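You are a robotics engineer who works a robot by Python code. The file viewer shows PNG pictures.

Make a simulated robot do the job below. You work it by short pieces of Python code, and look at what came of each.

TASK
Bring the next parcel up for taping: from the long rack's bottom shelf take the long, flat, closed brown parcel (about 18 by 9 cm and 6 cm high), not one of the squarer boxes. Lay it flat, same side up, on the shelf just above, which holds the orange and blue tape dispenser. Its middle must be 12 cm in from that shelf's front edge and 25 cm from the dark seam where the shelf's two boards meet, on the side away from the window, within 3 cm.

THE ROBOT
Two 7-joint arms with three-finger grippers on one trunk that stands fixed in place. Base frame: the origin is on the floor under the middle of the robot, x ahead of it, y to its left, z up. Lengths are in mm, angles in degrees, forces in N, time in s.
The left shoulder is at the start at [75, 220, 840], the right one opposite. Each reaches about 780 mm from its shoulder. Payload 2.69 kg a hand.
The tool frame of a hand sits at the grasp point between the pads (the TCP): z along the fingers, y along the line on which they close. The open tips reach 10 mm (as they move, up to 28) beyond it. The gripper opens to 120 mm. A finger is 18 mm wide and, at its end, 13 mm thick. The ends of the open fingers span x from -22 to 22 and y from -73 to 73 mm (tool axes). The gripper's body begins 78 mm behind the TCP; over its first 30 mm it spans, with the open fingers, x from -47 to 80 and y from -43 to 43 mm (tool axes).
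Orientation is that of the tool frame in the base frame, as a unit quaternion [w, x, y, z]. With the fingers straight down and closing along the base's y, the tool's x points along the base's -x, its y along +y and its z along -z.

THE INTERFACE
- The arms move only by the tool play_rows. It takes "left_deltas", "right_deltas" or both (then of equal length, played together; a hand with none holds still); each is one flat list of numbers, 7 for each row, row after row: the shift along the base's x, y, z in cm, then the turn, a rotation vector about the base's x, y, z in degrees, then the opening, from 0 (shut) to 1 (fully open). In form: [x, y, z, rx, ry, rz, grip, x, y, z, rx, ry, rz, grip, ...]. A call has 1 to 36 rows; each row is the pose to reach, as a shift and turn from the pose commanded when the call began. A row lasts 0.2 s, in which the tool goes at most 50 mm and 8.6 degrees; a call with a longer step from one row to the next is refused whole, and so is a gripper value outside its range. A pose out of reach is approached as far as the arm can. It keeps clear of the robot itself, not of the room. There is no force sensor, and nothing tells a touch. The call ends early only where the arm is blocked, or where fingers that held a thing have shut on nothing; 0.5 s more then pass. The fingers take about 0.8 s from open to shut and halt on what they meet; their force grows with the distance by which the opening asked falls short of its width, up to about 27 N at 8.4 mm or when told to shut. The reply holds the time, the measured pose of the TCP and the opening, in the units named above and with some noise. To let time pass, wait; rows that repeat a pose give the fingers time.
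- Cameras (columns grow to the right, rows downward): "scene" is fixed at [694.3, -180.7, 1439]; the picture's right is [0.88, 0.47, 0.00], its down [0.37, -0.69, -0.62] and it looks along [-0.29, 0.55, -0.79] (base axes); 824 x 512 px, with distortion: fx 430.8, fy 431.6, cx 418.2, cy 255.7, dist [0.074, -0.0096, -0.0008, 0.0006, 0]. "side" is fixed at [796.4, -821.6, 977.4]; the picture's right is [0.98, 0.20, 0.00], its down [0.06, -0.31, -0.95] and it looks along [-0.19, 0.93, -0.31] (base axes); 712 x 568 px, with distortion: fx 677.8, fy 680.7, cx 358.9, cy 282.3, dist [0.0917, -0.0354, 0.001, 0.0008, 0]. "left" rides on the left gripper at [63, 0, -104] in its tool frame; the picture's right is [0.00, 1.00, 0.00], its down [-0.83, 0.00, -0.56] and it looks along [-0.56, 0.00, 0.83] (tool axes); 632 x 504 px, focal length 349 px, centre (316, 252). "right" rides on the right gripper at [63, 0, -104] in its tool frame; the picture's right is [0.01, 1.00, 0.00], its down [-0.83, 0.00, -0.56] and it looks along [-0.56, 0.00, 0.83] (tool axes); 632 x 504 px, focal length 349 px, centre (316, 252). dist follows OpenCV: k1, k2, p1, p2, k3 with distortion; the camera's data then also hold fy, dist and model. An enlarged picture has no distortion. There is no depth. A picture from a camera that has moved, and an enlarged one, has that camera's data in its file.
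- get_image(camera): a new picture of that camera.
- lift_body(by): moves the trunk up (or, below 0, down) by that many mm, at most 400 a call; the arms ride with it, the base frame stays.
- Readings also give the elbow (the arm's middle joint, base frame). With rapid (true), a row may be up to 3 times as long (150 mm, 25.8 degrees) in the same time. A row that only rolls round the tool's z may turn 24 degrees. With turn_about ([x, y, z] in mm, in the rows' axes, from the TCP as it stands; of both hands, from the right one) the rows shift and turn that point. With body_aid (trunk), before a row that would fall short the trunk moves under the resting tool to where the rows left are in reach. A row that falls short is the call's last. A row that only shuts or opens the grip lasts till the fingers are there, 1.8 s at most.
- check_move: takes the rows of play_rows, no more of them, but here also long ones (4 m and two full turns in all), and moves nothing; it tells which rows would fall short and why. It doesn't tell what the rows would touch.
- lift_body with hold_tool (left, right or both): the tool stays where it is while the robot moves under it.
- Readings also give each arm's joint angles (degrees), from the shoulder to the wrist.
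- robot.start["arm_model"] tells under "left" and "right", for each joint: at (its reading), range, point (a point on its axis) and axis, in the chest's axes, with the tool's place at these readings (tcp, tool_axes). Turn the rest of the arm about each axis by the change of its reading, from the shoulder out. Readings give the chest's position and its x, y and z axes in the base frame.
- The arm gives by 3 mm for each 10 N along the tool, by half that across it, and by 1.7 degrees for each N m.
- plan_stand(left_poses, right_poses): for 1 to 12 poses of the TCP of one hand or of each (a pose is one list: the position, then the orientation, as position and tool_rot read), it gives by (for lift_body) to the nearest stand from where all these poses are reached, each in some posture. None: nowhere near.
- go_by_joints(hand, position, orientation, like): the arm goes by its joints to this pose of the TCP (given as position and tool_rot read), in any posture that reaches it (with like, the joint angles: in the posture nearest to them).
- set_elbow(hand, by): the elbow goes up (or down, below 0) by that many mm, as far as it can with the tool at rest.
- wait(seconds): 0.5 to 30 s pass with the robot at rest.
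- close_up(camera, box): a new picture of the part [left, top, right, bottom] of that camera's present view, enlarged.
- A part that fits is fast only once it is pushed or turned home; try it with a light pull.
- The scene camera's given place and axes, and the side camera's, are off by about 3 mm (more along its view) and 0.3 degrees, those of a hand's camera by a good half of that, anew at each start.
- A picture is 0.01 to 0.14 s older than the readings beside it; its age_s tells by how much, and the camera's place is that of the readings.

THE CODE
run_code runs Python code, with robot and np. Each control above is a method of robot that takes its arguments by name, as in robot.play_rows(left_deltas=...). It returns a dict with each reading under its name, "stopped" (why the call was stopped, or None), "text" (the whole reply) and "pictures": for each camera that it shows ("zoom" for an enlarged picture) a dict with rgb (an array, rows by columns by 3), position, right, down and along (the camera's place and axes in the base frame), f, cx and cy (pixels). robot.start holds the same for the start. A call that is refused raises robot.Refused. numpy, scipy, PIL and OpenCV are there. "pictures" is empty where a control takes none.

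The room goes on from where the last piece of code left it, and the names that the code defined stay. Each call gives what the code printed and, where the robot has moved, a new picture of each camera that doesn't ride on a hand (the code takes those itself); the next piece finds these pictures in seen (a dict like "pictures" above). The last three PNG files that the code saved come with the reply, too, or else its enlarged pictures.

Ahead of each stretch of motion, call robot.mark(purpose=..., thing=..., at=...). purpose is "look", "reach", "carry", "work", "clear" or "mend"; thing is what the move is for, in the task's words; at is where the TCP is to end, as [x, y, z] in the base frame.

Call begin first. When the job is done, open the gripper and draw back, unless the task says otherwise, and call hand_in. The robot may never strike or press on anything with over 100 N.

Request:
begin()

```text
The code runs in /workdir/runs/start0.
time_s: 0.0
left_position: [386.0, 408.6, 858.7]
left_tool_rot: [0.0, 0.0, 1.0, -0.001]
left_width: 120.1
left_joint angles: [169.6, -17.1, -82.6, 90.4, 48.9, -95.8, -72.6]
left_elbow: [288.7, 160.1, 1032.4]
right_position: [405.1, 30.5, 894.2]
right_tool_rot: [0.0, 0.0, 1.0, 0.0]
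right_width: 120.1
right_joint angles: [163.5, 2.1, 94.7, 67.7, 123.3, 108.0, -107.4]
right_elbow: [308.9, -203.0, 1017.0]
trunk travel left (down, up): [-208.0, 230.0]
chest position: [59.2, -0.8, 852.3]
chest axes: [[0.8039, 0.0003, -0.5947], [-0.0004, 1.0, 0.0], [0.5947, 0.0002, 0.8039]]
at 0 s; pictures: scene, side
```

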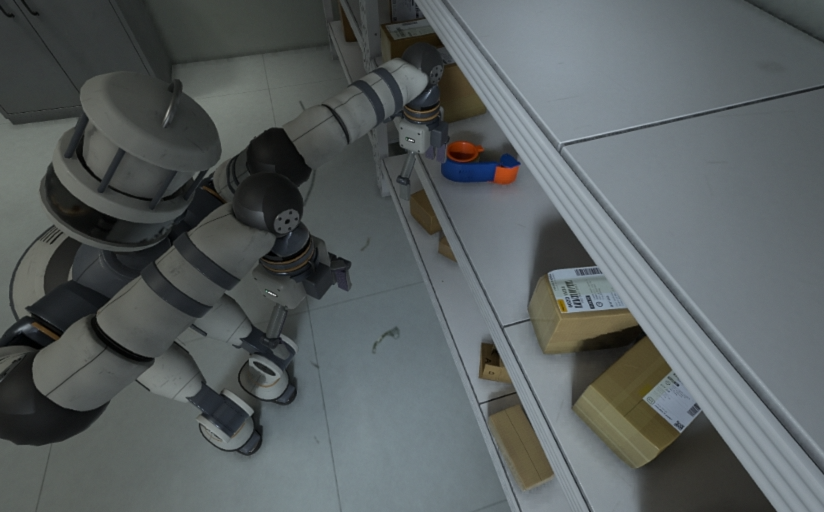

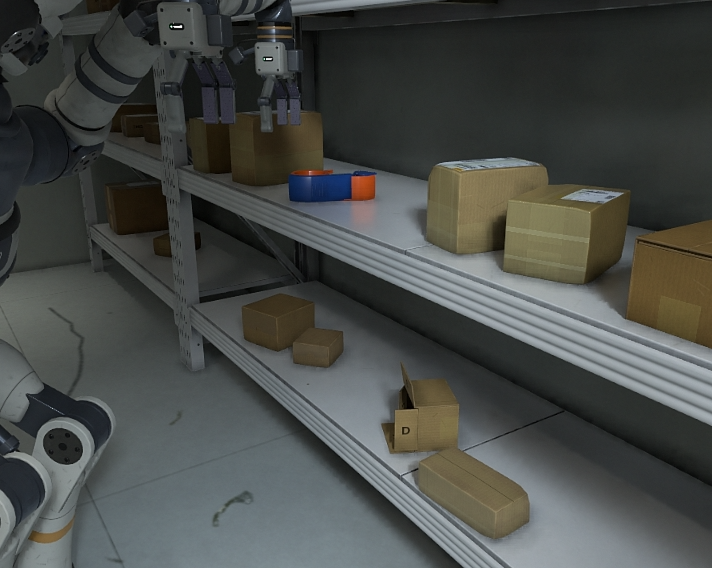

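```python
import numpy as np, json
from PIL import Image
print(robot.start.keys())
for k,v in robot.start.items():
    if k not in ('pictures',): print(k, v)
for k,v in robot.start['pictures'].items():
    print(k, {a:b for a,b in v.items() if a!='rgb'})
L=robot.get_image(camera='left'); R=robot.get_image(camera='right')
print(L['pictures'].keys(), {a:b for a,b in L['pictures']['left'].items() if a!='rgb'})
Image.fromarray(L['pictures']['left']['rgb']).save('l.png')
Image.fromarray(R['pictures']['right']['rgb']).save('r.png')
```

```text
dict_keys(['stopped', 'text', 'time_s', 'left_position', 'left_tool_rot', 'left_width', 'left_joint angles', 'left_elbow', 'right_position', 'right_tool_rot', 'right_width', 'right_joint angles', 'right_elbow', 'trunk travel left (down, up)', 'chest position', 'chest axes', 'pictures', 'arm_model'])
stopped None
text time_s: 0.0
left_position: [386.0, 408.6, 858.7]
left_tool_rot: [0.0, 0.0, 1.0, -0.001]
left_width: 120.1
left_joint angles: [169.6, -17.1, -82.6, 90.4, 48.9, -95.8, -72.6]
left_elbow: [288.7, 160.1, 1032.4]
right_position: [405.1, 30.5, 894.2]
right_tool_rot: [0.0, 0.0, 1.0, 0.0]
right_width: 120.1
right_joint angles: [163.5, 2.1, 94.7, 67.7, 123.3, 108.0, -107.4]
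right_elbow: [308.9, -203.0, 1017.0]
trunk travel left (down, up): [-208.0, 230.0]
chest position: [59.2, -0.8, 852.3]
chest axes: [[0.8039, 0.0003, -0.5947], [-0.0004, 1.0, 0.0], [0.5947, 0.0002, 0.8039]]
time_s 0.0
left_position [386.0, 408.6, 858.7]
left_tool_rot [0.0, 0.0, 1.0, -0.001]
left_width 120.1
left_joint angles [169.6, -17.1, -82.6, 90.4, 48.9, -95.8, -72.6]
left_elbow [288.7, 160.1, 1032.4]
right_position [405.1, 30.5, 894.2]
right_tool_rot [0.0, 0.0, 1.0, 0.0]
right_width 120.1
right_joint angles [163.5, 2.1, 94.7, 67.7, 123.3, 108.0, -107.4]
right_elbow [308.9, -203.0, 1017.0]
trunk travel left (down, up) [-208.0, 230.0]
chest position [59.2, -0.8, 852.3]
chest axes [[0.8039, 0.0003, -0.5947], [-0.0004, 1.0, 0.0], [0.5947, 0.0002, 0.8039]]
arm_model {'left': {'at': [169.6, -17.13, -82.62, 90.38, 48.92, -95.81, -72.64], 'range': [[-66.0, 170.0], [-23.0, 147.0], [-147.0, 147.0], [2.0, 144.0], [-164.0, 164.0], [-115.0, 115.0], [-172.0, 172.0]], 'point': [[20.0, 154.2, 0.0], [20.0, 220.2, 0.0], [35.1, 194.5, 82.1], [75.3, 161.3, 281.2], [95.6, 234.8, 330.0], [128.1, 408.4, 377.2], [160.8, 408.4, 333.0]], 'axis': [[0.0, -1.0, 0.0], [-0.9836, 0.0, 0.1806], [-0.1726, 0.2946, -0.9399], [-0.9686, 0.1227, 0.2163], [-0.1779, -0.9496, -0.258], [0.7675, -0.298, 0.5676], [-0.5947, -0.0003, 0.8039]], 'slides': [False, False, False, False, False, False, False], 'tcp': [259.2, 408.4, 200.0], 'tool_axes': [[-0.8039, -0.0003, -0.5947], [-0.0004, 1.0, 0.0], [0.5947, 0.0003, -0.8039]]}, 'right': {'at': [163.49, 2.09, 94.66, 67.71, 123.34, 107.95, -107.44], 'range': [[-66.0, 170.0], [-23.0, 147.0], [-147.0, 147.0], [2.0, 144.0], [-164.0, 164.0], [-115.0, 115.0], [-172.0, 172.0]], 'point': [[20.0, -154.2, 0.0], [20.0, -220.2, 0.0], [44.8, -223.4, 83.7], [100.8, -202.6, 280.6],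 [112.8, -136.2, 341.0], [121.1, 29.7, 417.2], [153.9, 29.7, 373.0]], 'axis': [[0.0, -1.0, 0.0], [0.9588, 0.0, -0.2842], [0.284, -0.0365, 0.9581], [-0.9564, -0.0812, 0.2804], [0.0452, 0.9077, 0.4171], [-0.7666, 0.2992, -0.5681], [0.5954, 0.0, -0.8034]], 'slides': [False, False, False, False, False, False, False], 'tcp': [252.3, 29.7, 240.2], 'tool_axes': [[-0.8034, -0.0004, -0.5954], [-0.0003, 1.0, -0.0003], [0.5954, 0.0, -0.8034]]}}
scene {'position': array([ 694.3, -180.7, 1439. ]), 'right': array([0.8823, 0.4707, 0.    ]), 'down': array([ 0.3697, -0.693 , -0.619 ]), 'along': array([-0.2914,  0.5461, -0.7854]), 'f': 430.8, 'cx': 418.2, 'cy': 255.7, 'fy': 431.6, 'dist': array([ 0.074 , -0.0096, -0.0008,  0.0006,  0.    ]), 'model': 'radial', 'age_s': 0.088}
right {'position': array([341.9,  29.4, 999.2]), 'right': array([-4.4e-03,  1.0e+00,  4.0e-04]), 'down': array([0.8307, 0.0035, 0.5568]), 'along': array([ 0.5568,  0.0028, -0.8307]), 'f': 349.2, 'cx': 316.0, 'cy': 252.0, 'age_s': 0.07}
left {'position': array([323.2, 408.9, 963.8]), 'right': array([0.0033, 1.    , 0.0021]), 'down': array([ 0.8311, -0.004 ,  0.5561]), 'along': array([ 5.561e-01, -1.000e-04, -8.312e-01]), 'f': 349.2, 'cx': 316.0, 'cy': 252.0, 'age_s': 0.084}
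side {'position': array([ 796.4, -821.6,  977.4]), 'right': array([0.9791, 0.2032, 0.    ]), 'down': array([ 0.0635, -0.3062, -0.9498]), 'along': array([-0.193 ,  0.93  , -0.3127]), 'f': 677.8, 'cx': 358.9, 'cy': 282.3, 'fy': 680.7, 'dist': array([ 0.0917, -0.0354,  0.001 ,  0.0008,  0.    ]), 'model': 'radial', 'age_s': 0.079}
dict_keys(['left']) {'position': array([323.2, 408.9, 963.8]), 'right': array([0.0033, 1.    , 0.0021]), 'down': array([ 0.8311, -0.004 ,  0.5561]), 'along': array([ 5.561e-01, -1.000e-04, -8.312e-01]), 'f': 349.2, 'cx': 316.0, 'cy': 252.0, 'age_s': 0.084}
at 0 s; pictures: l.png, r.png
```

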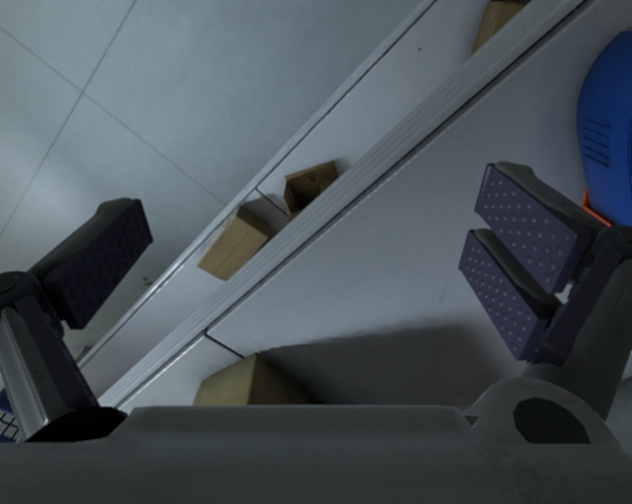

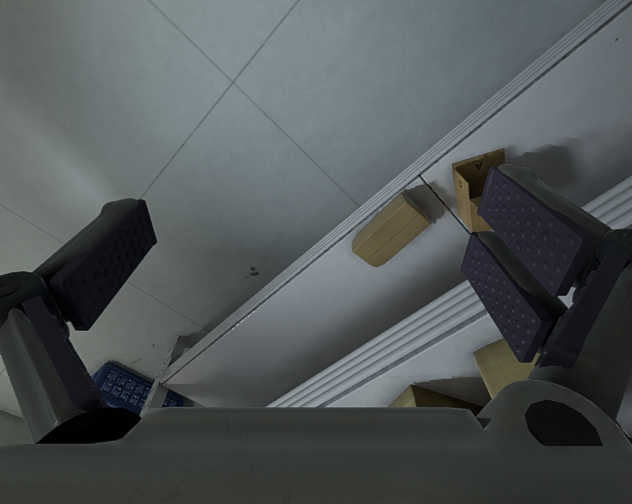

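```python
import cv2
P0=dict(robot.start['pictures']); P0['left']=L['pictures']['left']; P0['right']=R['pictures']['right']
def zoom(cam,box,name=None):
    z=robot.close_up(camera=cam,box=box)['pictures']['zoom']
    print(cam,box,z['rgb'].shape,{a:b for a,b in z.items() if a!='rgb'})
    if name: Image.fromarray(z['rgb']).save(name)
    return z
z1=zoom('side',[370,410,570,568],'z1.png')
z2=zoom('scene',[450,380,600,500],'z2.png')
z3=zoom('right',[330,160,470,280],'z3.png')
```

```text
side [370, 410, 570, 568] (571, 712, 3) {'position': array([ 796.4, -821.6,  977.4]), 'right': array([0.9791, 0.2032, 0.    ]), 'down': array([ 0.0635, -0.3062, -0.9498]), 'along': array([-0.193 ,  0.93  , -0.3127]), 'f': 2441.7, 'cx': -39.1, 'cy': -445.1, 'age_s': 0.079}
scene [450, 380, 600, 500] (511, 824, 3) {'position': array([ 694.3, -180.7, 1439. ]), 'right': array([0.8823, 0.4707, 0.    ]), 'down': array([ 0.3697, -0.693 , -0.619 ]), 'along': array([-0.2914,  0.5461, -0.7854]), 'f': 1883.5, 'cx': -46.2, 'cy': -533.4, 'age_s': 0.088}
right [330, 160, 470, 280] (504, 632, 3) {'position': array([341.9,  29.4, 999.2]), 'right': array([-4.4e-03,  1.0e+00,  4.0e-04]), 'down': array([0.8307, 0.0035, 0.5568]), 'along': array([ 0.5568,  0.0028, -0.8307]), 'f': 1466.7, 'cx': -36.8, 'cy': 386.4, 'age_s': 0.07}
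at 0 s; pictures: z1.png, z2.png, z3.png
```

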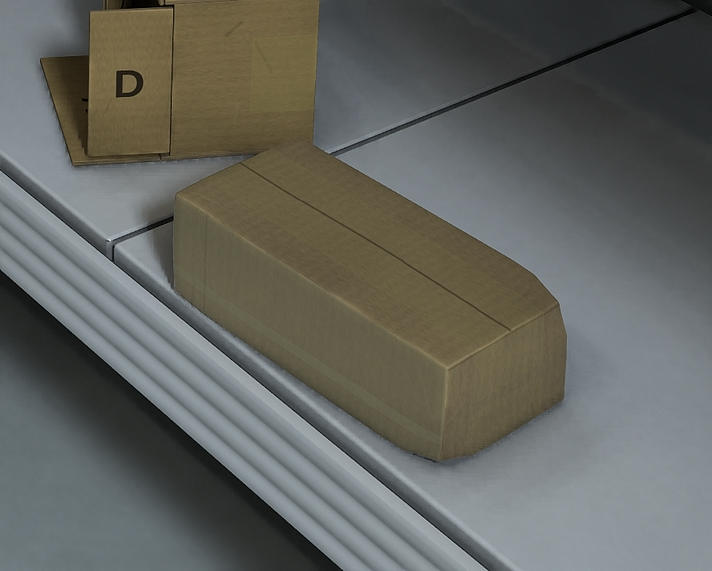

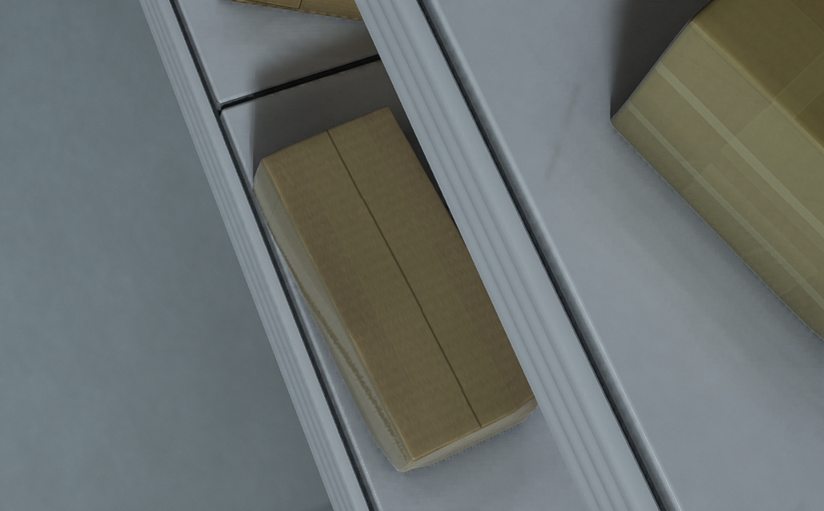

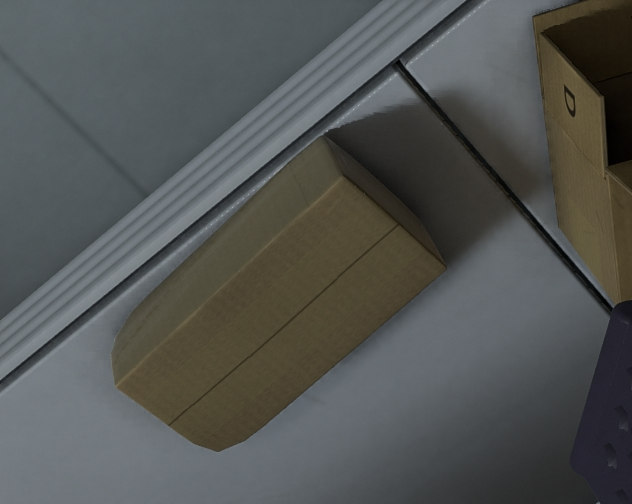

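```python
def ray(c,u,v):
    if 'dist' in c:
        K=np.array([[c['f'],0,c['cx']],[0,c['fy'],c['cy']],[0,0,1.]])
        x,y=cv2.undistortPoints(np.array([[[u,v]]],float),K,np.array(c['dist']))[0,0]
    else: x,y=(u-c['cx'])/c['f'],(v-c['cy'])/c['f']
    d=x*np.array(c['right'])+y*np.array(c['down'])+np.array(c['along'])
    return np.array(c['position'],float),d/np.linalg.norm(d)
def tri(*obs):
    A=np.zeros((3,3));b=np.zeros(3);rs=[ray(*o) for o in obs]
    for p,d in rs:
        M=np.eye(3)-np.outer(d,d);A+=M;b+=M@p
    X=np.linalg.solve(A,b)
    return X,[round(float(np.linalg.norm(np.cross(X-p,d))),1) for p,d in rs]
def onz(c,u,v,z):
    p,d=ray(c,u,v);return p+d*(z-p[2])/d[2]
def proj(c,X):
    X=np.array(X,float)-c['position']
    x=X@c['right']/(X@c['along']);y=X@c['down']/(X@c['along'])
    if 'dist' in c:
        k1,k2,p1,p2,k3=c['dist'];r2=x*x+y*y;s=1+k1*r2+k2*r2*r2
        x,y=x*s+2*p1*x*y+p2*(r2+2*x*x),y*s+p1*(r2+2*y*y)+2*p2*x*y
    return np.array([c['f']*x+c['cx'],c.get('fy',c['f'])*y+c['cy']])
np.set_printoptions(precision=1,suppress=True)
for n,o in {
 'line far':[(z1,240,163),(z2,328,130),(z3,399,225)],
 'line near':[(z1,511,330),(z2,481,427),(z3,169,426)],
 'far front top':[(z1,176,195),(z2,263,159),(z3,344,177)],
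 'far back top':[(z1,307,141),(z2,388,107),(z3,445,266)],
 'near front top':[(z1,446,367),(z2,412,460),(z3,117,386)],
 'seam0':[(z1,112,243),(z2,220,107),(z3,397,63)],
 'far front bot':[(z1,174,287),(z3,325,134)],
 'near front bot':[(z1,441,460),(z2,402,471)]}.items():
    print(n,*tri(*o))
z4=zoom('side',[340,200,480,312],'z1.png')
z5=zoom('scene',[450,280,600,380],'z2.png')
z6=zoom('left',[150,280,290,392],'z3.png')
```

```text
line far [712.  269.6 292.4] [3.4, 2.2, 3.2]
line near [846.2 155.9 292.2] [3.7, 2.3, 3.0]
far front top [683.7 235.4 291.8] [3.1, 1.9, 2.8]
far back top [741.1 301.8 288.3] [6.3, 3.6, 4.6]
near front top [817.8 122.9 292. ] [3.6, 1.8, 2.7]
seam0 [645.6 273.5 232.4] [4.7, 2.5, 5.6]
far front bot [684.5 235.8 237. ] [3.1, 3.1]
near front bot [820.4 130.  238.5] [1.6, 1.6]
side [340, 200, 480, 312] (571, 712, 3) {'position': array([ 796.4, -821.6,  977.4]), 'right': array([1. , 0.2, 0. ]), 'down': array([ 0.1, -0.3, -0.9]), 'along': array([-0.2,  0.9, -0.3]), 'f': 3456.8, 'cx': 96.4, 'cy': 418.8, 'age_s': 0.079}
scene [450, 280, 600, 380] (511, 824, 3) {'position': array([ 694.3, -180.7, 1439. ]), 'right': array([0.9, 0.5, 0. ]), 'down': array([ 0.4, -0.7, -0.6]), 'along': array([-0.3,  0.5, -0.8]), 'f': 2214.8, 'cx': -130.6, 'cy': -123.4, 'age_s': 0.088}
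left [150, 280, 290, 392] (504, 632, 3) {'position': array([323.2, 408.9, 963.8]), 'right': array([0., 1., 0.]), 'down': array([ 0.8, -0. ,  0.6]), 'along': array([ 0.6, -0. , -0.8]), 'f': 1571.5, 'cx': 748.0, 'cy': -126.0, 'age_s': 0.084}
at 0 s; pictures: z1.png, z2.png, z3.png
```

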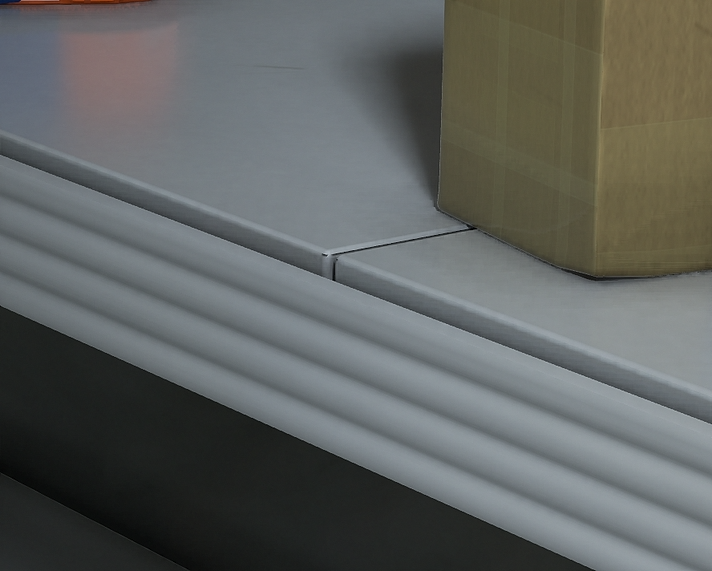

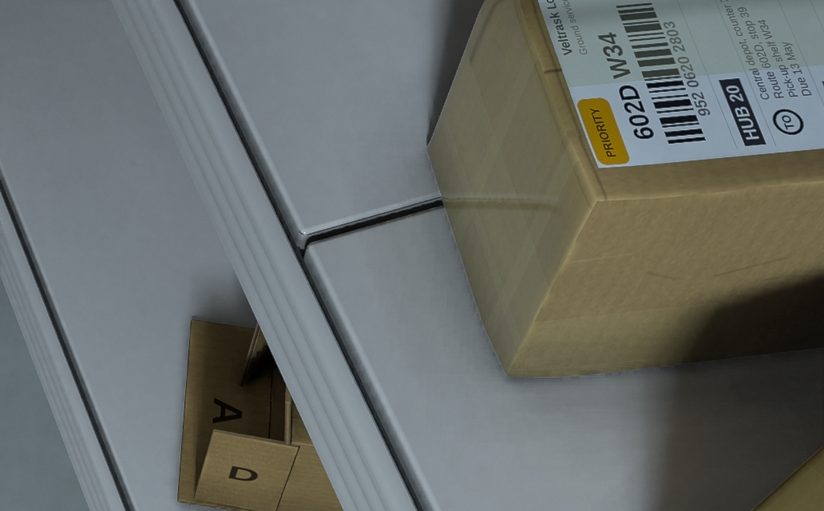

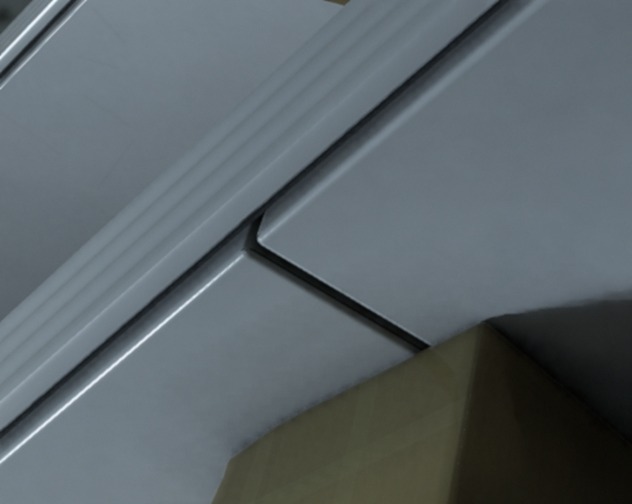

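```python
np.set_printoptions(precision=3,suppress=True)
print('seam1',*tri((z4,331,254),(z5,305,241),(z6,251,247)))
print('seam1 fixed',*tri((z4,331,254),(z5,305,241)))
print('seam0 fixed',*tri((z1,112,243),(z2,220,107)))
print('seam1b',*tri((z4,474,228),(z5,441,203),(z6,424,351)))
print('boxcorner',*tri((z4,438,207),(z5,428,147),(z6,486,321)))
sc=P0['scene'];sd=P0['side']
for nm in ('scene','side','left','right'):
    im=P0[nm]['rgb'].astype(float)
    im=(255*(im/255)**0.7).astype(np.uint8)
    Image.fromarray(im).resize((im.shape[1]*2,im.shape[0]*2),Image.LANCZOS).save(nm+'2.png')
import os;print(os.getcwd())
```

```text
seam1 [645.163 274.982 668.802] [3.8, 0.4, 3.4]
seam1 fixed [646.657 273.217 671.815] [1.7, 1.7]
seam0 fixed [647.095 276.179 233.09 ] [2.5, 2.5]
seam1b [687.605 316.52  668.874] [4.5, 1.5, 3.3]
boxcorner [673.608 336.471 670.624] [3.9, 0.7, 3.9]
/workdir/runs/start0
at 0 s; pictures: side2.png, left2.png, right2.png
```

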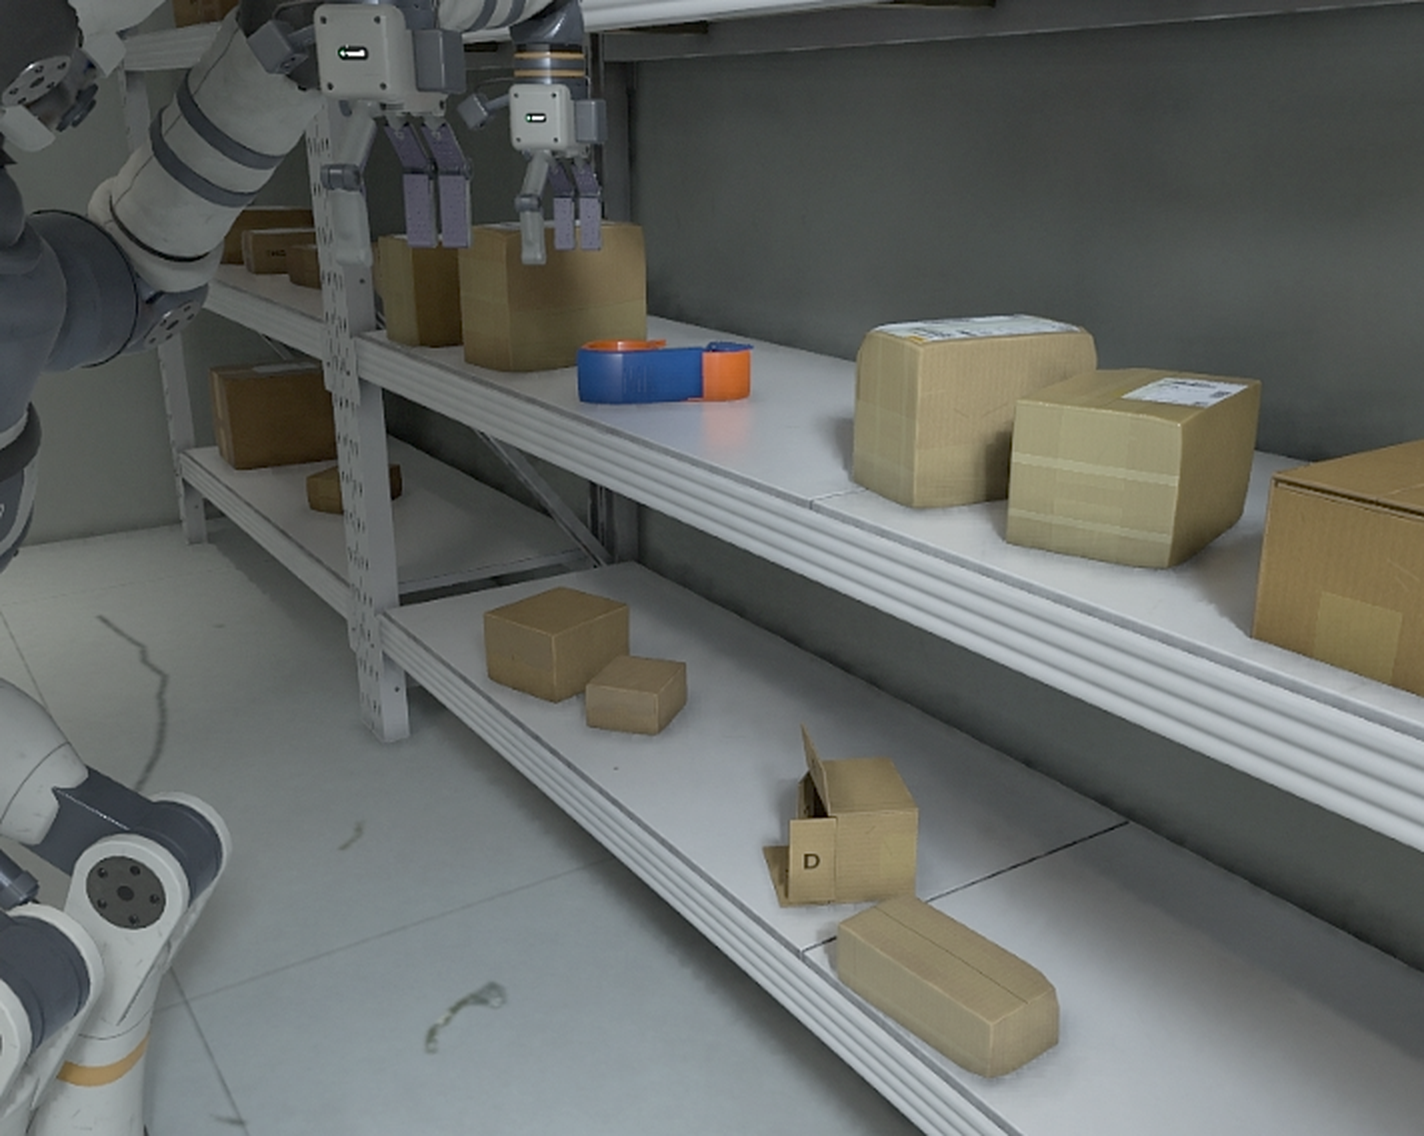

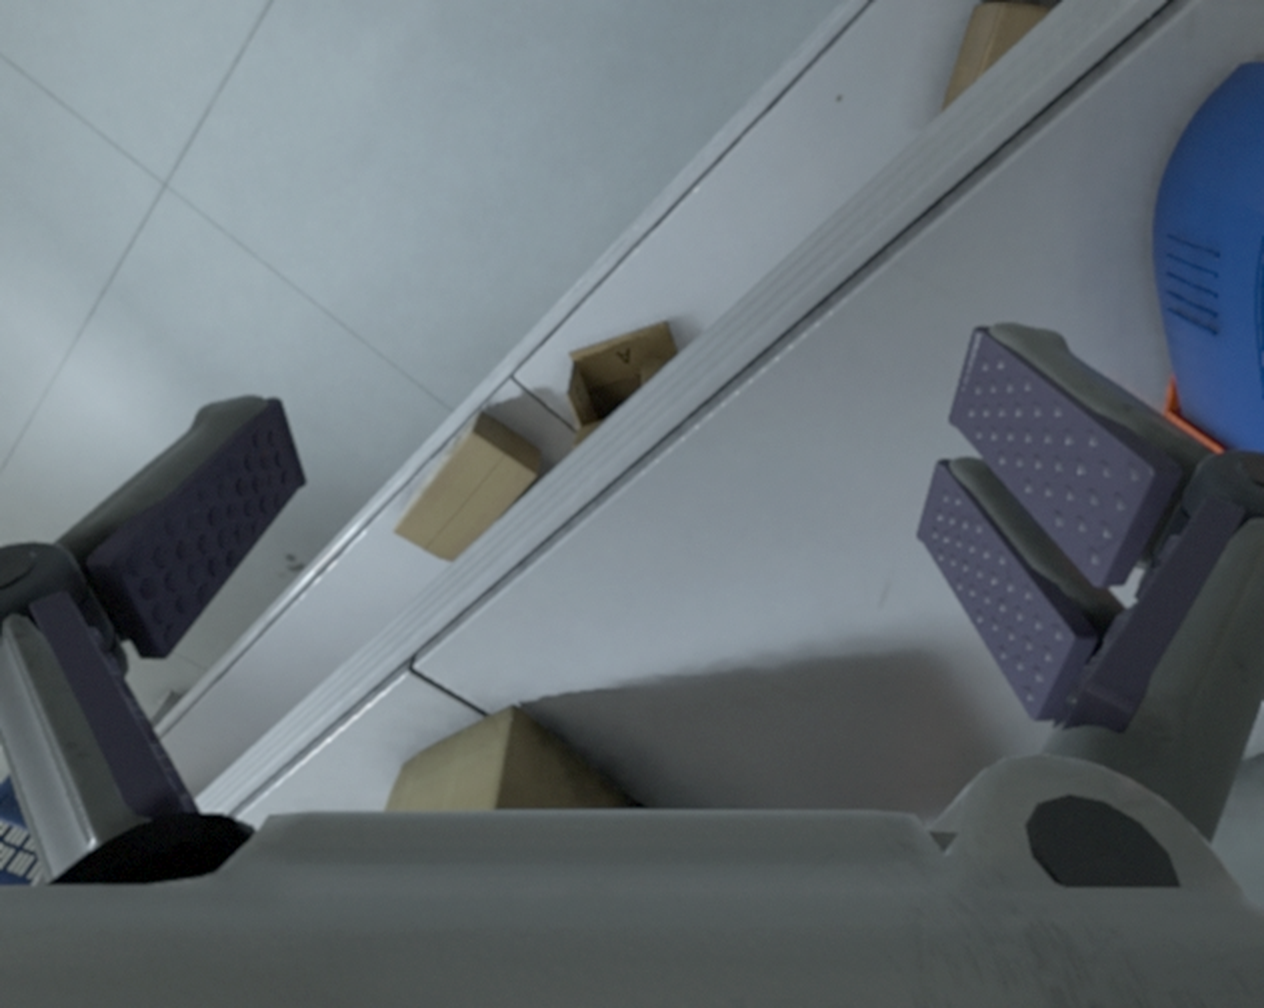

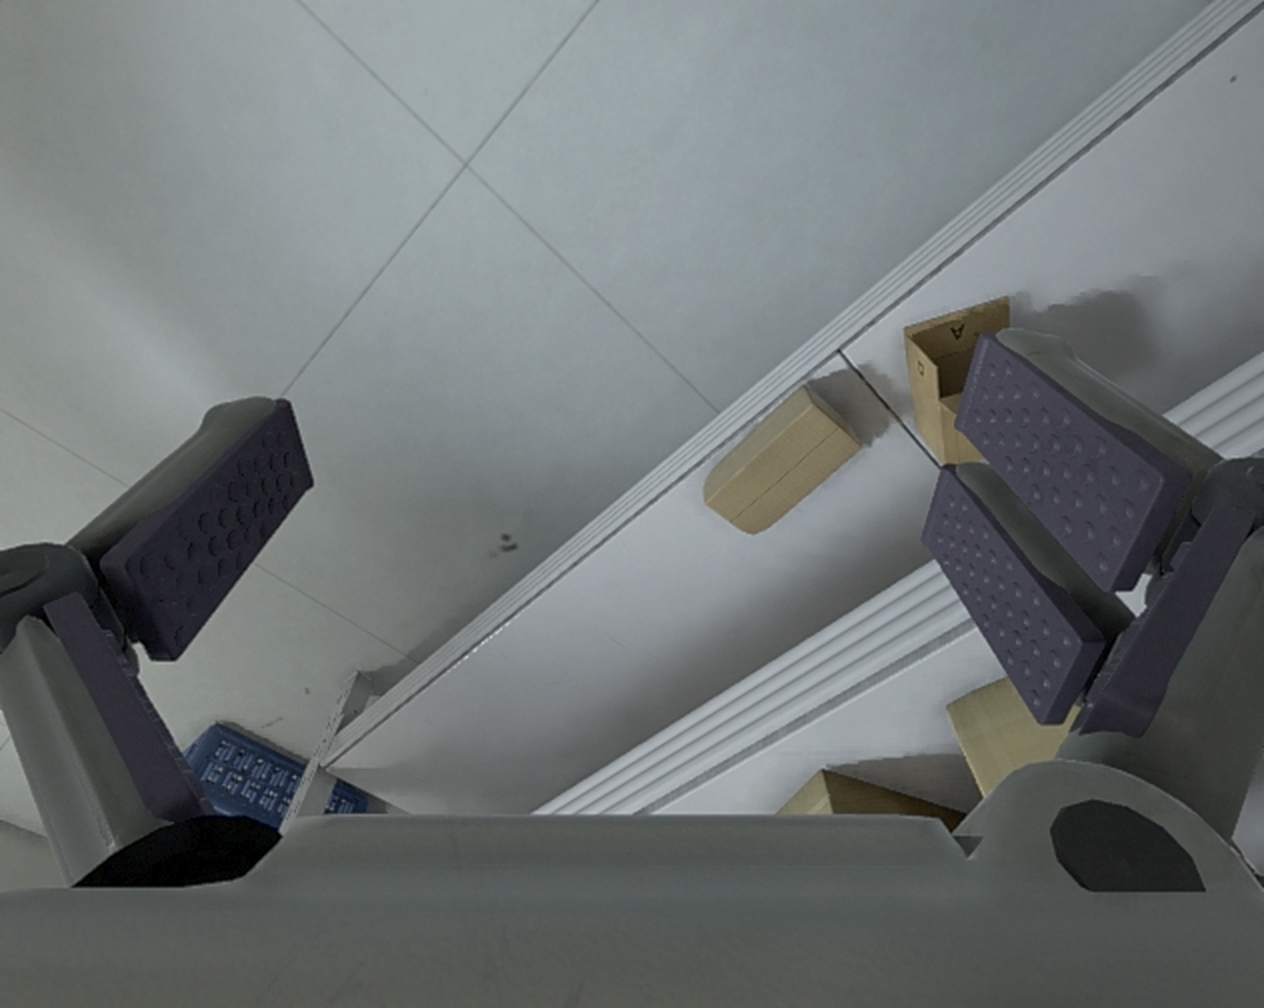

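View /workdir/runs/start0/scene2.png

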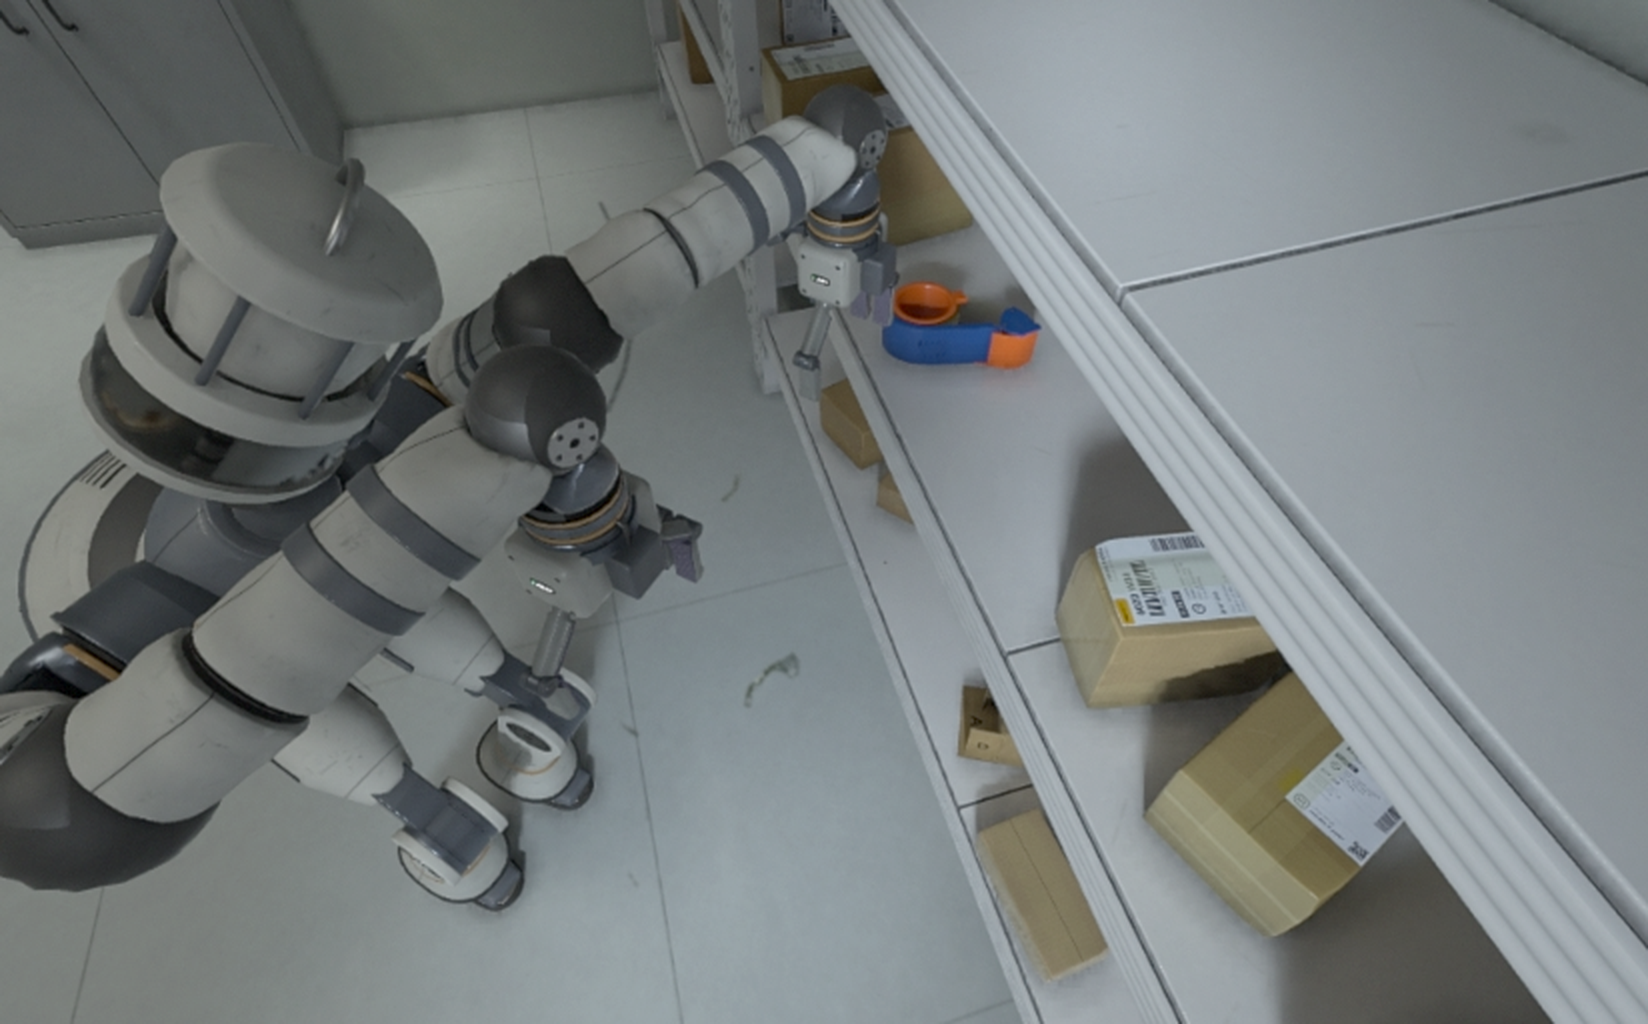

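```python
np.set_printoptions(precision=1,suppress=True)
lf=P0['left'];rt=P0['right']
print('shelf1 edge')
pts=[onz(sc,u/2,v/2,670) for u,v in [(1008,653),(845,330),(1185,1020)]]+[onz(sd,u/2,v/2,670) for u,v in [(362,334),(810,499),(1420,722)]]+[onz(lf,u/2,v/2,670) for u,v in [(413,666),(1185,3),(245,812)]]
for p in pts:print(p)
print('shelf0 edge')
pts0=[onz(sc,u/2,v/2,233) for u,v in [(959,807),(768,320),(1045,1020)]]+[onz(sd,u/2,v/2,233) for u,v in [(386,611),(803,948),(1030,1132)]]+[onz(rt,u/2,v/2,233) for u,v in [(840,351),(1262,8),(327,768)]]
for p in pts0:print(p)
for P in (pts,pts0):
  for i in (0,3,6):
    d=P[i+1]-P[i+2];print(np.degrees(np.arctan2(d[1],d[0])))
print('seam0 back',onz(sd,1127/2,823/2,233))
for z in (1080,1107,1130,1150): print('seam2',z,onz(sc,1123/2,291/2,z))
```

```text
shelf1 edge
[645.6 275.8 670. ]
[272.1 635.3 670. ]
[873.3  45.4 670. ]
[-125.5 1044.5  670. ]
[647.3 282.2 670. ]
[1023.2  -90.5  670. ]
[635.8 277.4 670. ]
[314.2 598.9 670. ]
[784.  130.7 670. ]
shelf0 edge
[643.9 276.3 233. ]
[-128.8 1049.6  233. ]
[830.5  93.1 233. ]
[-130.4 1056.7  233. ]
[649.2 282.3 233. ]
[853.7  82.1 233. ]
[642.3 270.6 233. ]
[318.7 593.5 233. ]
[1419.7 -504.9  233. ]
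135.54198126554647
135.24272277207734
135.09058430085472
135.0820272432966
135.61013000531787
135.07127067517692
seam0 back [964.7 593.9 233. ]
seam2 1080 [ 640.2  318.4 1080. ]
seam2 1107 [ 644.2  280.9 1107. ]
seam2 1130 [ 647.7  248.9 1130. ]
seam2 1150 [ 650.7  221.1 1150. ]
at 0 s; pictures: none, as the robot has not moved
```

```python
from scipy.spatial.transform import Rotation as Rot, Slerp
O=np.array([646,276.,0]);a=np.radians(135.2)
S=np.array([np.cos(a),np.sin(a),0]);N=np.array([np.sin(a),-np.cos(a),0]);Z=np.array([0,0,1.])
def rk(p):p=np.array(p)-O;return np.array([p@S,p@N,p@Z]).T
def bs(s,n,z):return O+s*S+n*N+z*Z
def toolR(head,tilt,flip):
    h=np.radians(head);t=np.radians(tilt)
    d=np.array([np.cos(h),np.sin(h),0]);z=d*np.sin(t)-Z*np.cos(t)
    y=np.cross(Z,d)*(-1 if flip else 1);x=np.cross(y,z)
    return np.array([x,y,z]).T
def quat(R):q=Rot.from_matrix(R).as_quat();return [float(v) for v in (q[3],q[0],q[1],q[2])]
def Rq(q):return Rot.from_quat([q[1],q[2],q[3],q[0]]).as_matrix()
PC=np.array([779,213,270.]);ax=np.array([np.cos(np.radians(139.7)),np.sin(np.radians(139.7)),0])
for flip in (0,1):
  for tilt in (0,15,25,35,45,55):
    try:
        r=robot.plan_stand(left_poses=[[float(v) for v in PC]+quat(toolR(-40.3,tilt,flip))])
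        print(flip,tilt,r['text'])
    except robot.Refused as e: print(flip,tilt,'ref',e)
zb=zoom('side',[360,345,500,460],'z1.png')
zc=zoom('left',[265,140,365,220],'z2.png')
zd=zoom('side',[130,0,330,160],'z3.png')
```

```text
0 0 by: None
0 15 by: None
0 25 by: None
0 35 by: None
0 45 by: None
0 55 by: None
1 0 by: None
1 15 by: None
1 25 by: None
1 35 by: None
1 45 by: None
1 55 by: None
side [360, 345, 500, 460] (571, 712, 3) {'position': array([ 796.4, -821.6,  977.4]), 'right': array([1. , 0.2, 0. ]), 'down': array([ 0.1, -0.3, -0.9]), 'along': array([-0.2,  0.9, -0.3]), 'f': 3405.9, 'cx': 0.8, 'cy': -312.1, 'age_s': 0.079}
left [265, 140, 365, 220] (504, 632, 3) {'position': array([323.2, 408.9, 963.8]), 'right': array([0., 1., 0.]), 'down': array([ 0.8, -0. ,  0.6]), 'along': array([ 0.6, -0. , -0.8]), 'f': 2200.1, 'cx': 322.3, 'cy': 705.6, 'age_s': 0.084}
side [130, 0, 330, 160] (571, 712, 3) {'position': array([ 796.4, -821.6,  977.4]), 'right': array([1. , 0.2, 0. ]), 'down': array([ 0.1, -0.3, -0.9]), 'along': array([-0.2,  0.9, -0.3]), 'f': 2440.8, 'cx': 814.9, 'cy': 1001.7, 'age_s': 0.079}
at 0 s; pictures: scene, side, z1.png, z2.png, z3.png
```

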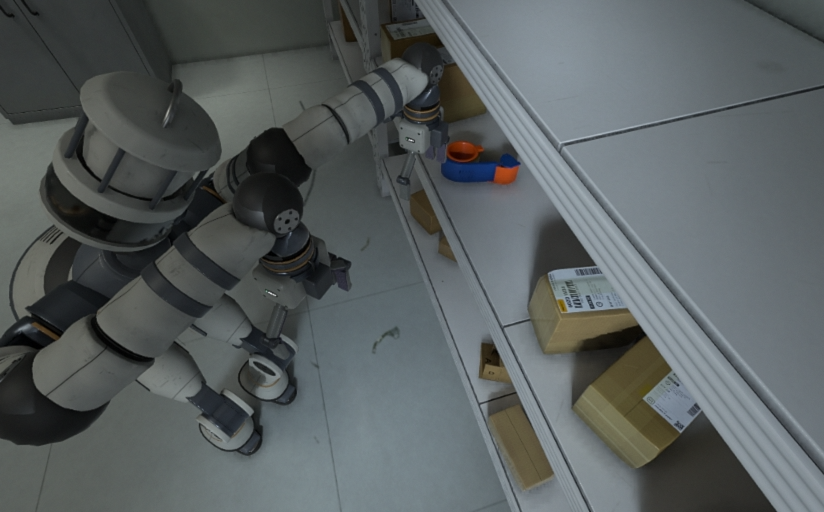

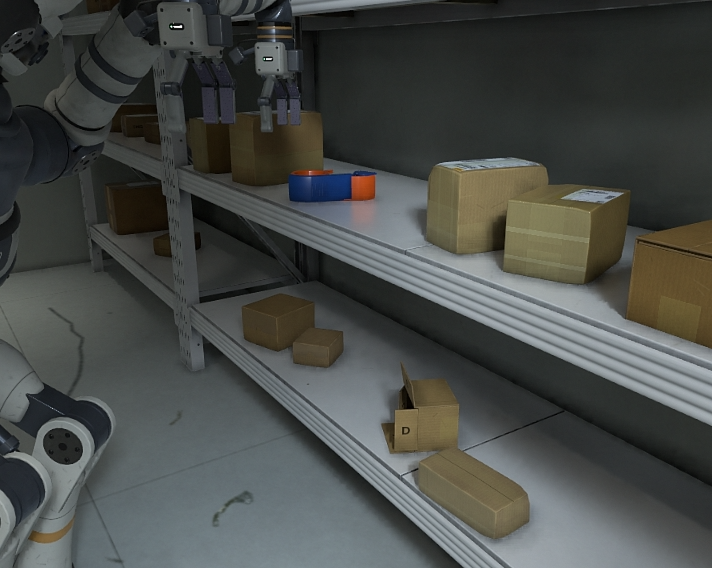

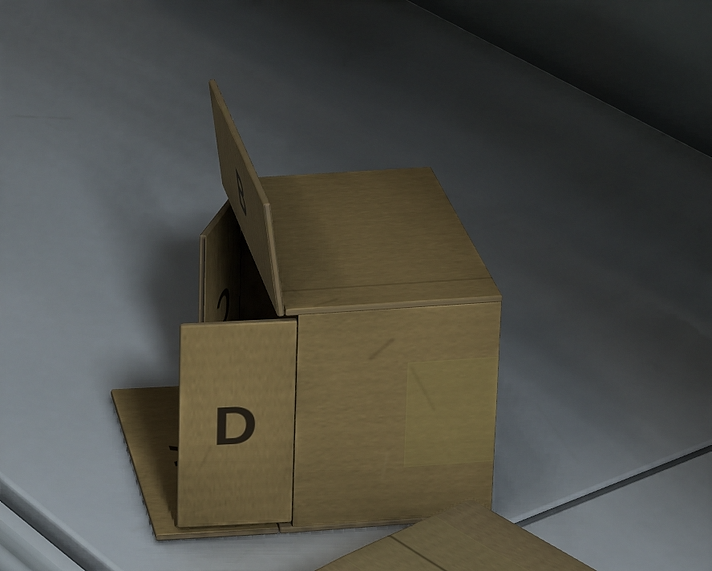

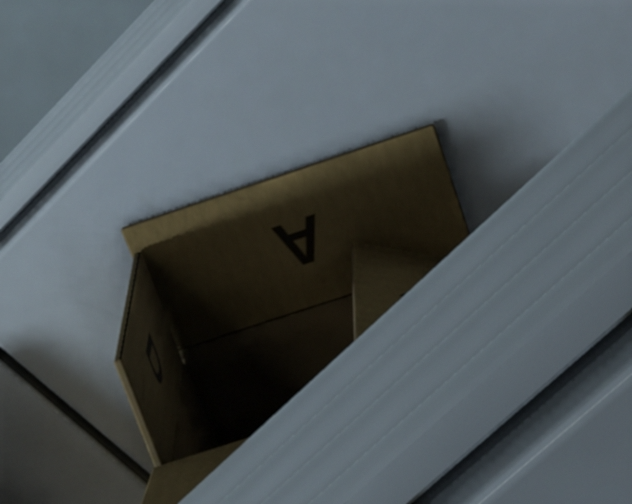

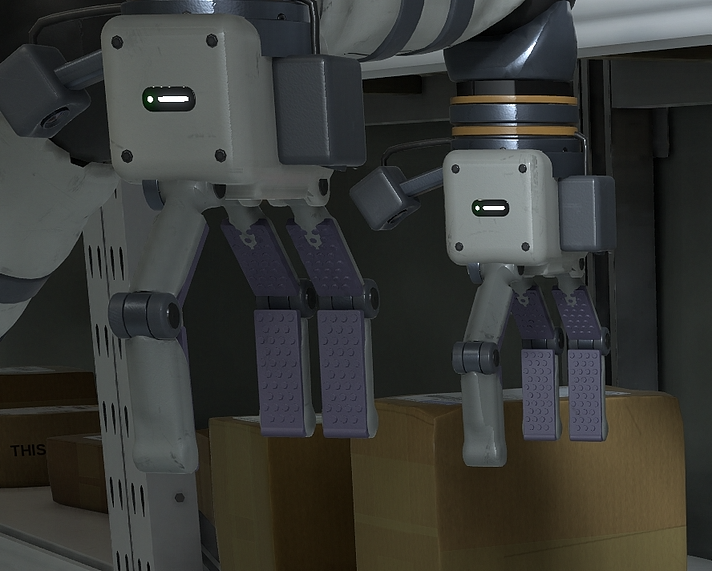

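```python
import time
def ps(p,R,hand='left'):
    r=robot.plan_stand(**{hand+'_poses':[[float(v) for v in p]+quat(R)]})
    return r['by']
t0=time.time()
print(robot.plan_stand(left_poses=[[550,534,705]+quat(toolR(30,40,0))]))
print(time.time()-t0)
for off in (30,60,90,120):
  for flip in (0,1):
    print(off,flip,[(t,ps(PC+ax*off,toolR(-40.3,t,flip))) for t in (15,30,45,60,75)],time.time()-t0)
```

```text
{'stopped': None, 'text': 'by: 0.0', 'by': 0.0, 'pictures': {}}
0.10890460014343262
30 0 [(15, None), (30, None), (45, None), (60, None), (75, None)] 0.6269986629486084
30 1 [(15, None), (30, None), (45, None), (60, None), (75, None)] 1.1421475410461426
60 0 [(15, None), (30, None), (45, None), (60, None), (75, None)] 1.672360897064209
60 1 [(15, None), (30, None), (45, None), (60, None), (75, None)] 2.202918291091919
90 0 [(15, None), (30, None), (45, -200.0), (60, None), (75, None)] 2.8915112018585205
90 1 [(15, None), (30, None), (45, -200.0), (60, None), (75, None)] 3.424363613128662
120 0 [(15, None), (30, -200.0), (45, -200.0), (60, -200.0), (75, None)] 3.946504831314087
120 1 [(15, None), (30, -200.0), (45, -200.0), (60, -200.0), (75, None)] 4.4801554679870605
at 0 s; pictures: scene, side
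```

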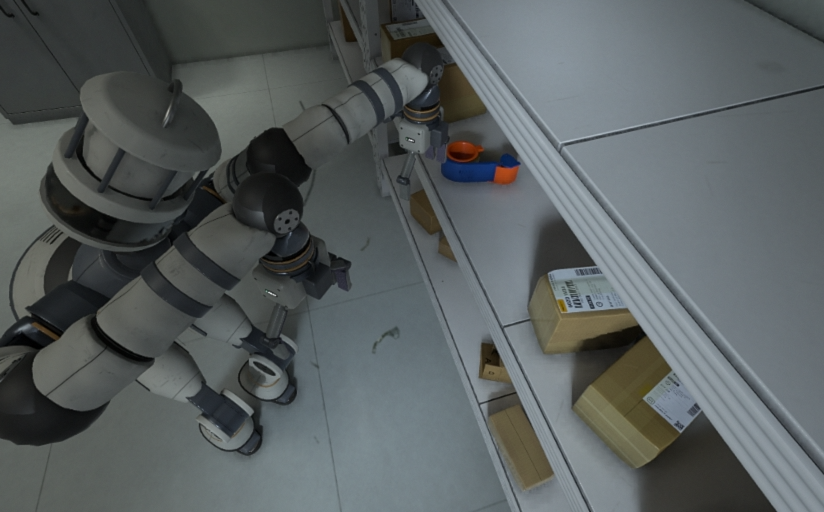

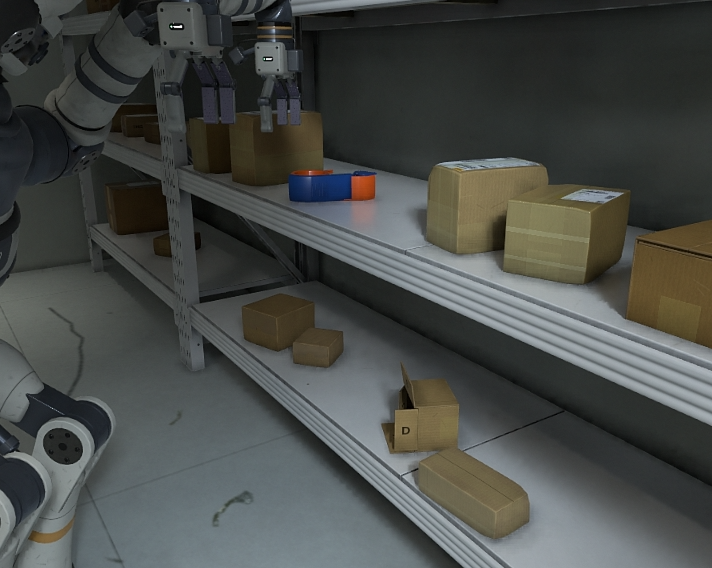

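```python
AM=robot.start['arm_model']
def fk(q,hand='left'):
    m=AM[hand];T=np.eye(4);pts=[]
    for i in range(7):
        p=np.array(m['point'][i]);a=np.array(m['axis'][i]);a=a/np.linalg.norm(a)
        pts.append(T[:3,:3]@p+T[:3,3])
        Rm=Rot.from_rotvec(a*np.radians(q[i]-m['at'][i])).as_matrix()
        M=np.eye(4);M[:3,:3]=Rm;M[:3,3]=p-Rm@p;T=T@M
    return T[:3,:3]@np.array(m['tcp'])+T[:3,3],T[:3,:3]@np.array(m['tool_axes']).T,np.array(pts)
for e in (2,5,10,15,20,30,40):
    q=list(AM['left']['at']);q[3]=e;_,_,p=fk(q);print(e,np.linalg.norm(p[5]-p[1]))
B=[]
for el,az in [(-20,0),(-30,0),(-45,0),(-60,0),(-10,0),(-25,30),(-25,60),(-25,-25),(-50,60)]:
    d=np.array([np.cos(np.radians(el))*np.cos(np.radians(az)),np.cos(np.radians(el))*np.sin(np.radians(az)),np.sin(np.radians(el))])
    Rm=toolR(az-30,45,1);c=np.array([100,220,640.]);lo,hi=400,720
    for i in range(8):
        m=(lo+hi)/2
        b=ps(c+d*m+Rm[:,2]*220.4,Rm)
        if b is None: hi=m
        else: lo=m;bb=b
    B.append(c+d*lo);print(el,az,lo,bb,B[-1])
```

```text
2 560.9134968614477
5 561.9500489738607
10 562.8229027195902
15 562.6260704590353
20 561.3599286390152
30 555.6314434480611
40 545.6812572655742
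-20 0 562.5 -200.0 [628.6 220.  447.6]
-30 0 561.25 -200.0 [586.1 220.  359.4]
-45 0 556.25 -200.0 [493.3 220.  246.7]
-60 0 551.25 -200.0 [375.6 220.  162.6]
-10 0 563.75 -200.0 [655.2 220.  542.1]
-25 30 558.75 -200.0 [538.6 473.2 403.9]
-25 60 548.75 -200.0 [348.7 650.7 408.1]
-25 -25 558.75 -200.0 [559.    6.  403.9]
-50 60 545.0 -200.0 [275.2 523.4 222.5]
at 0 s; pictures: scene, side
```

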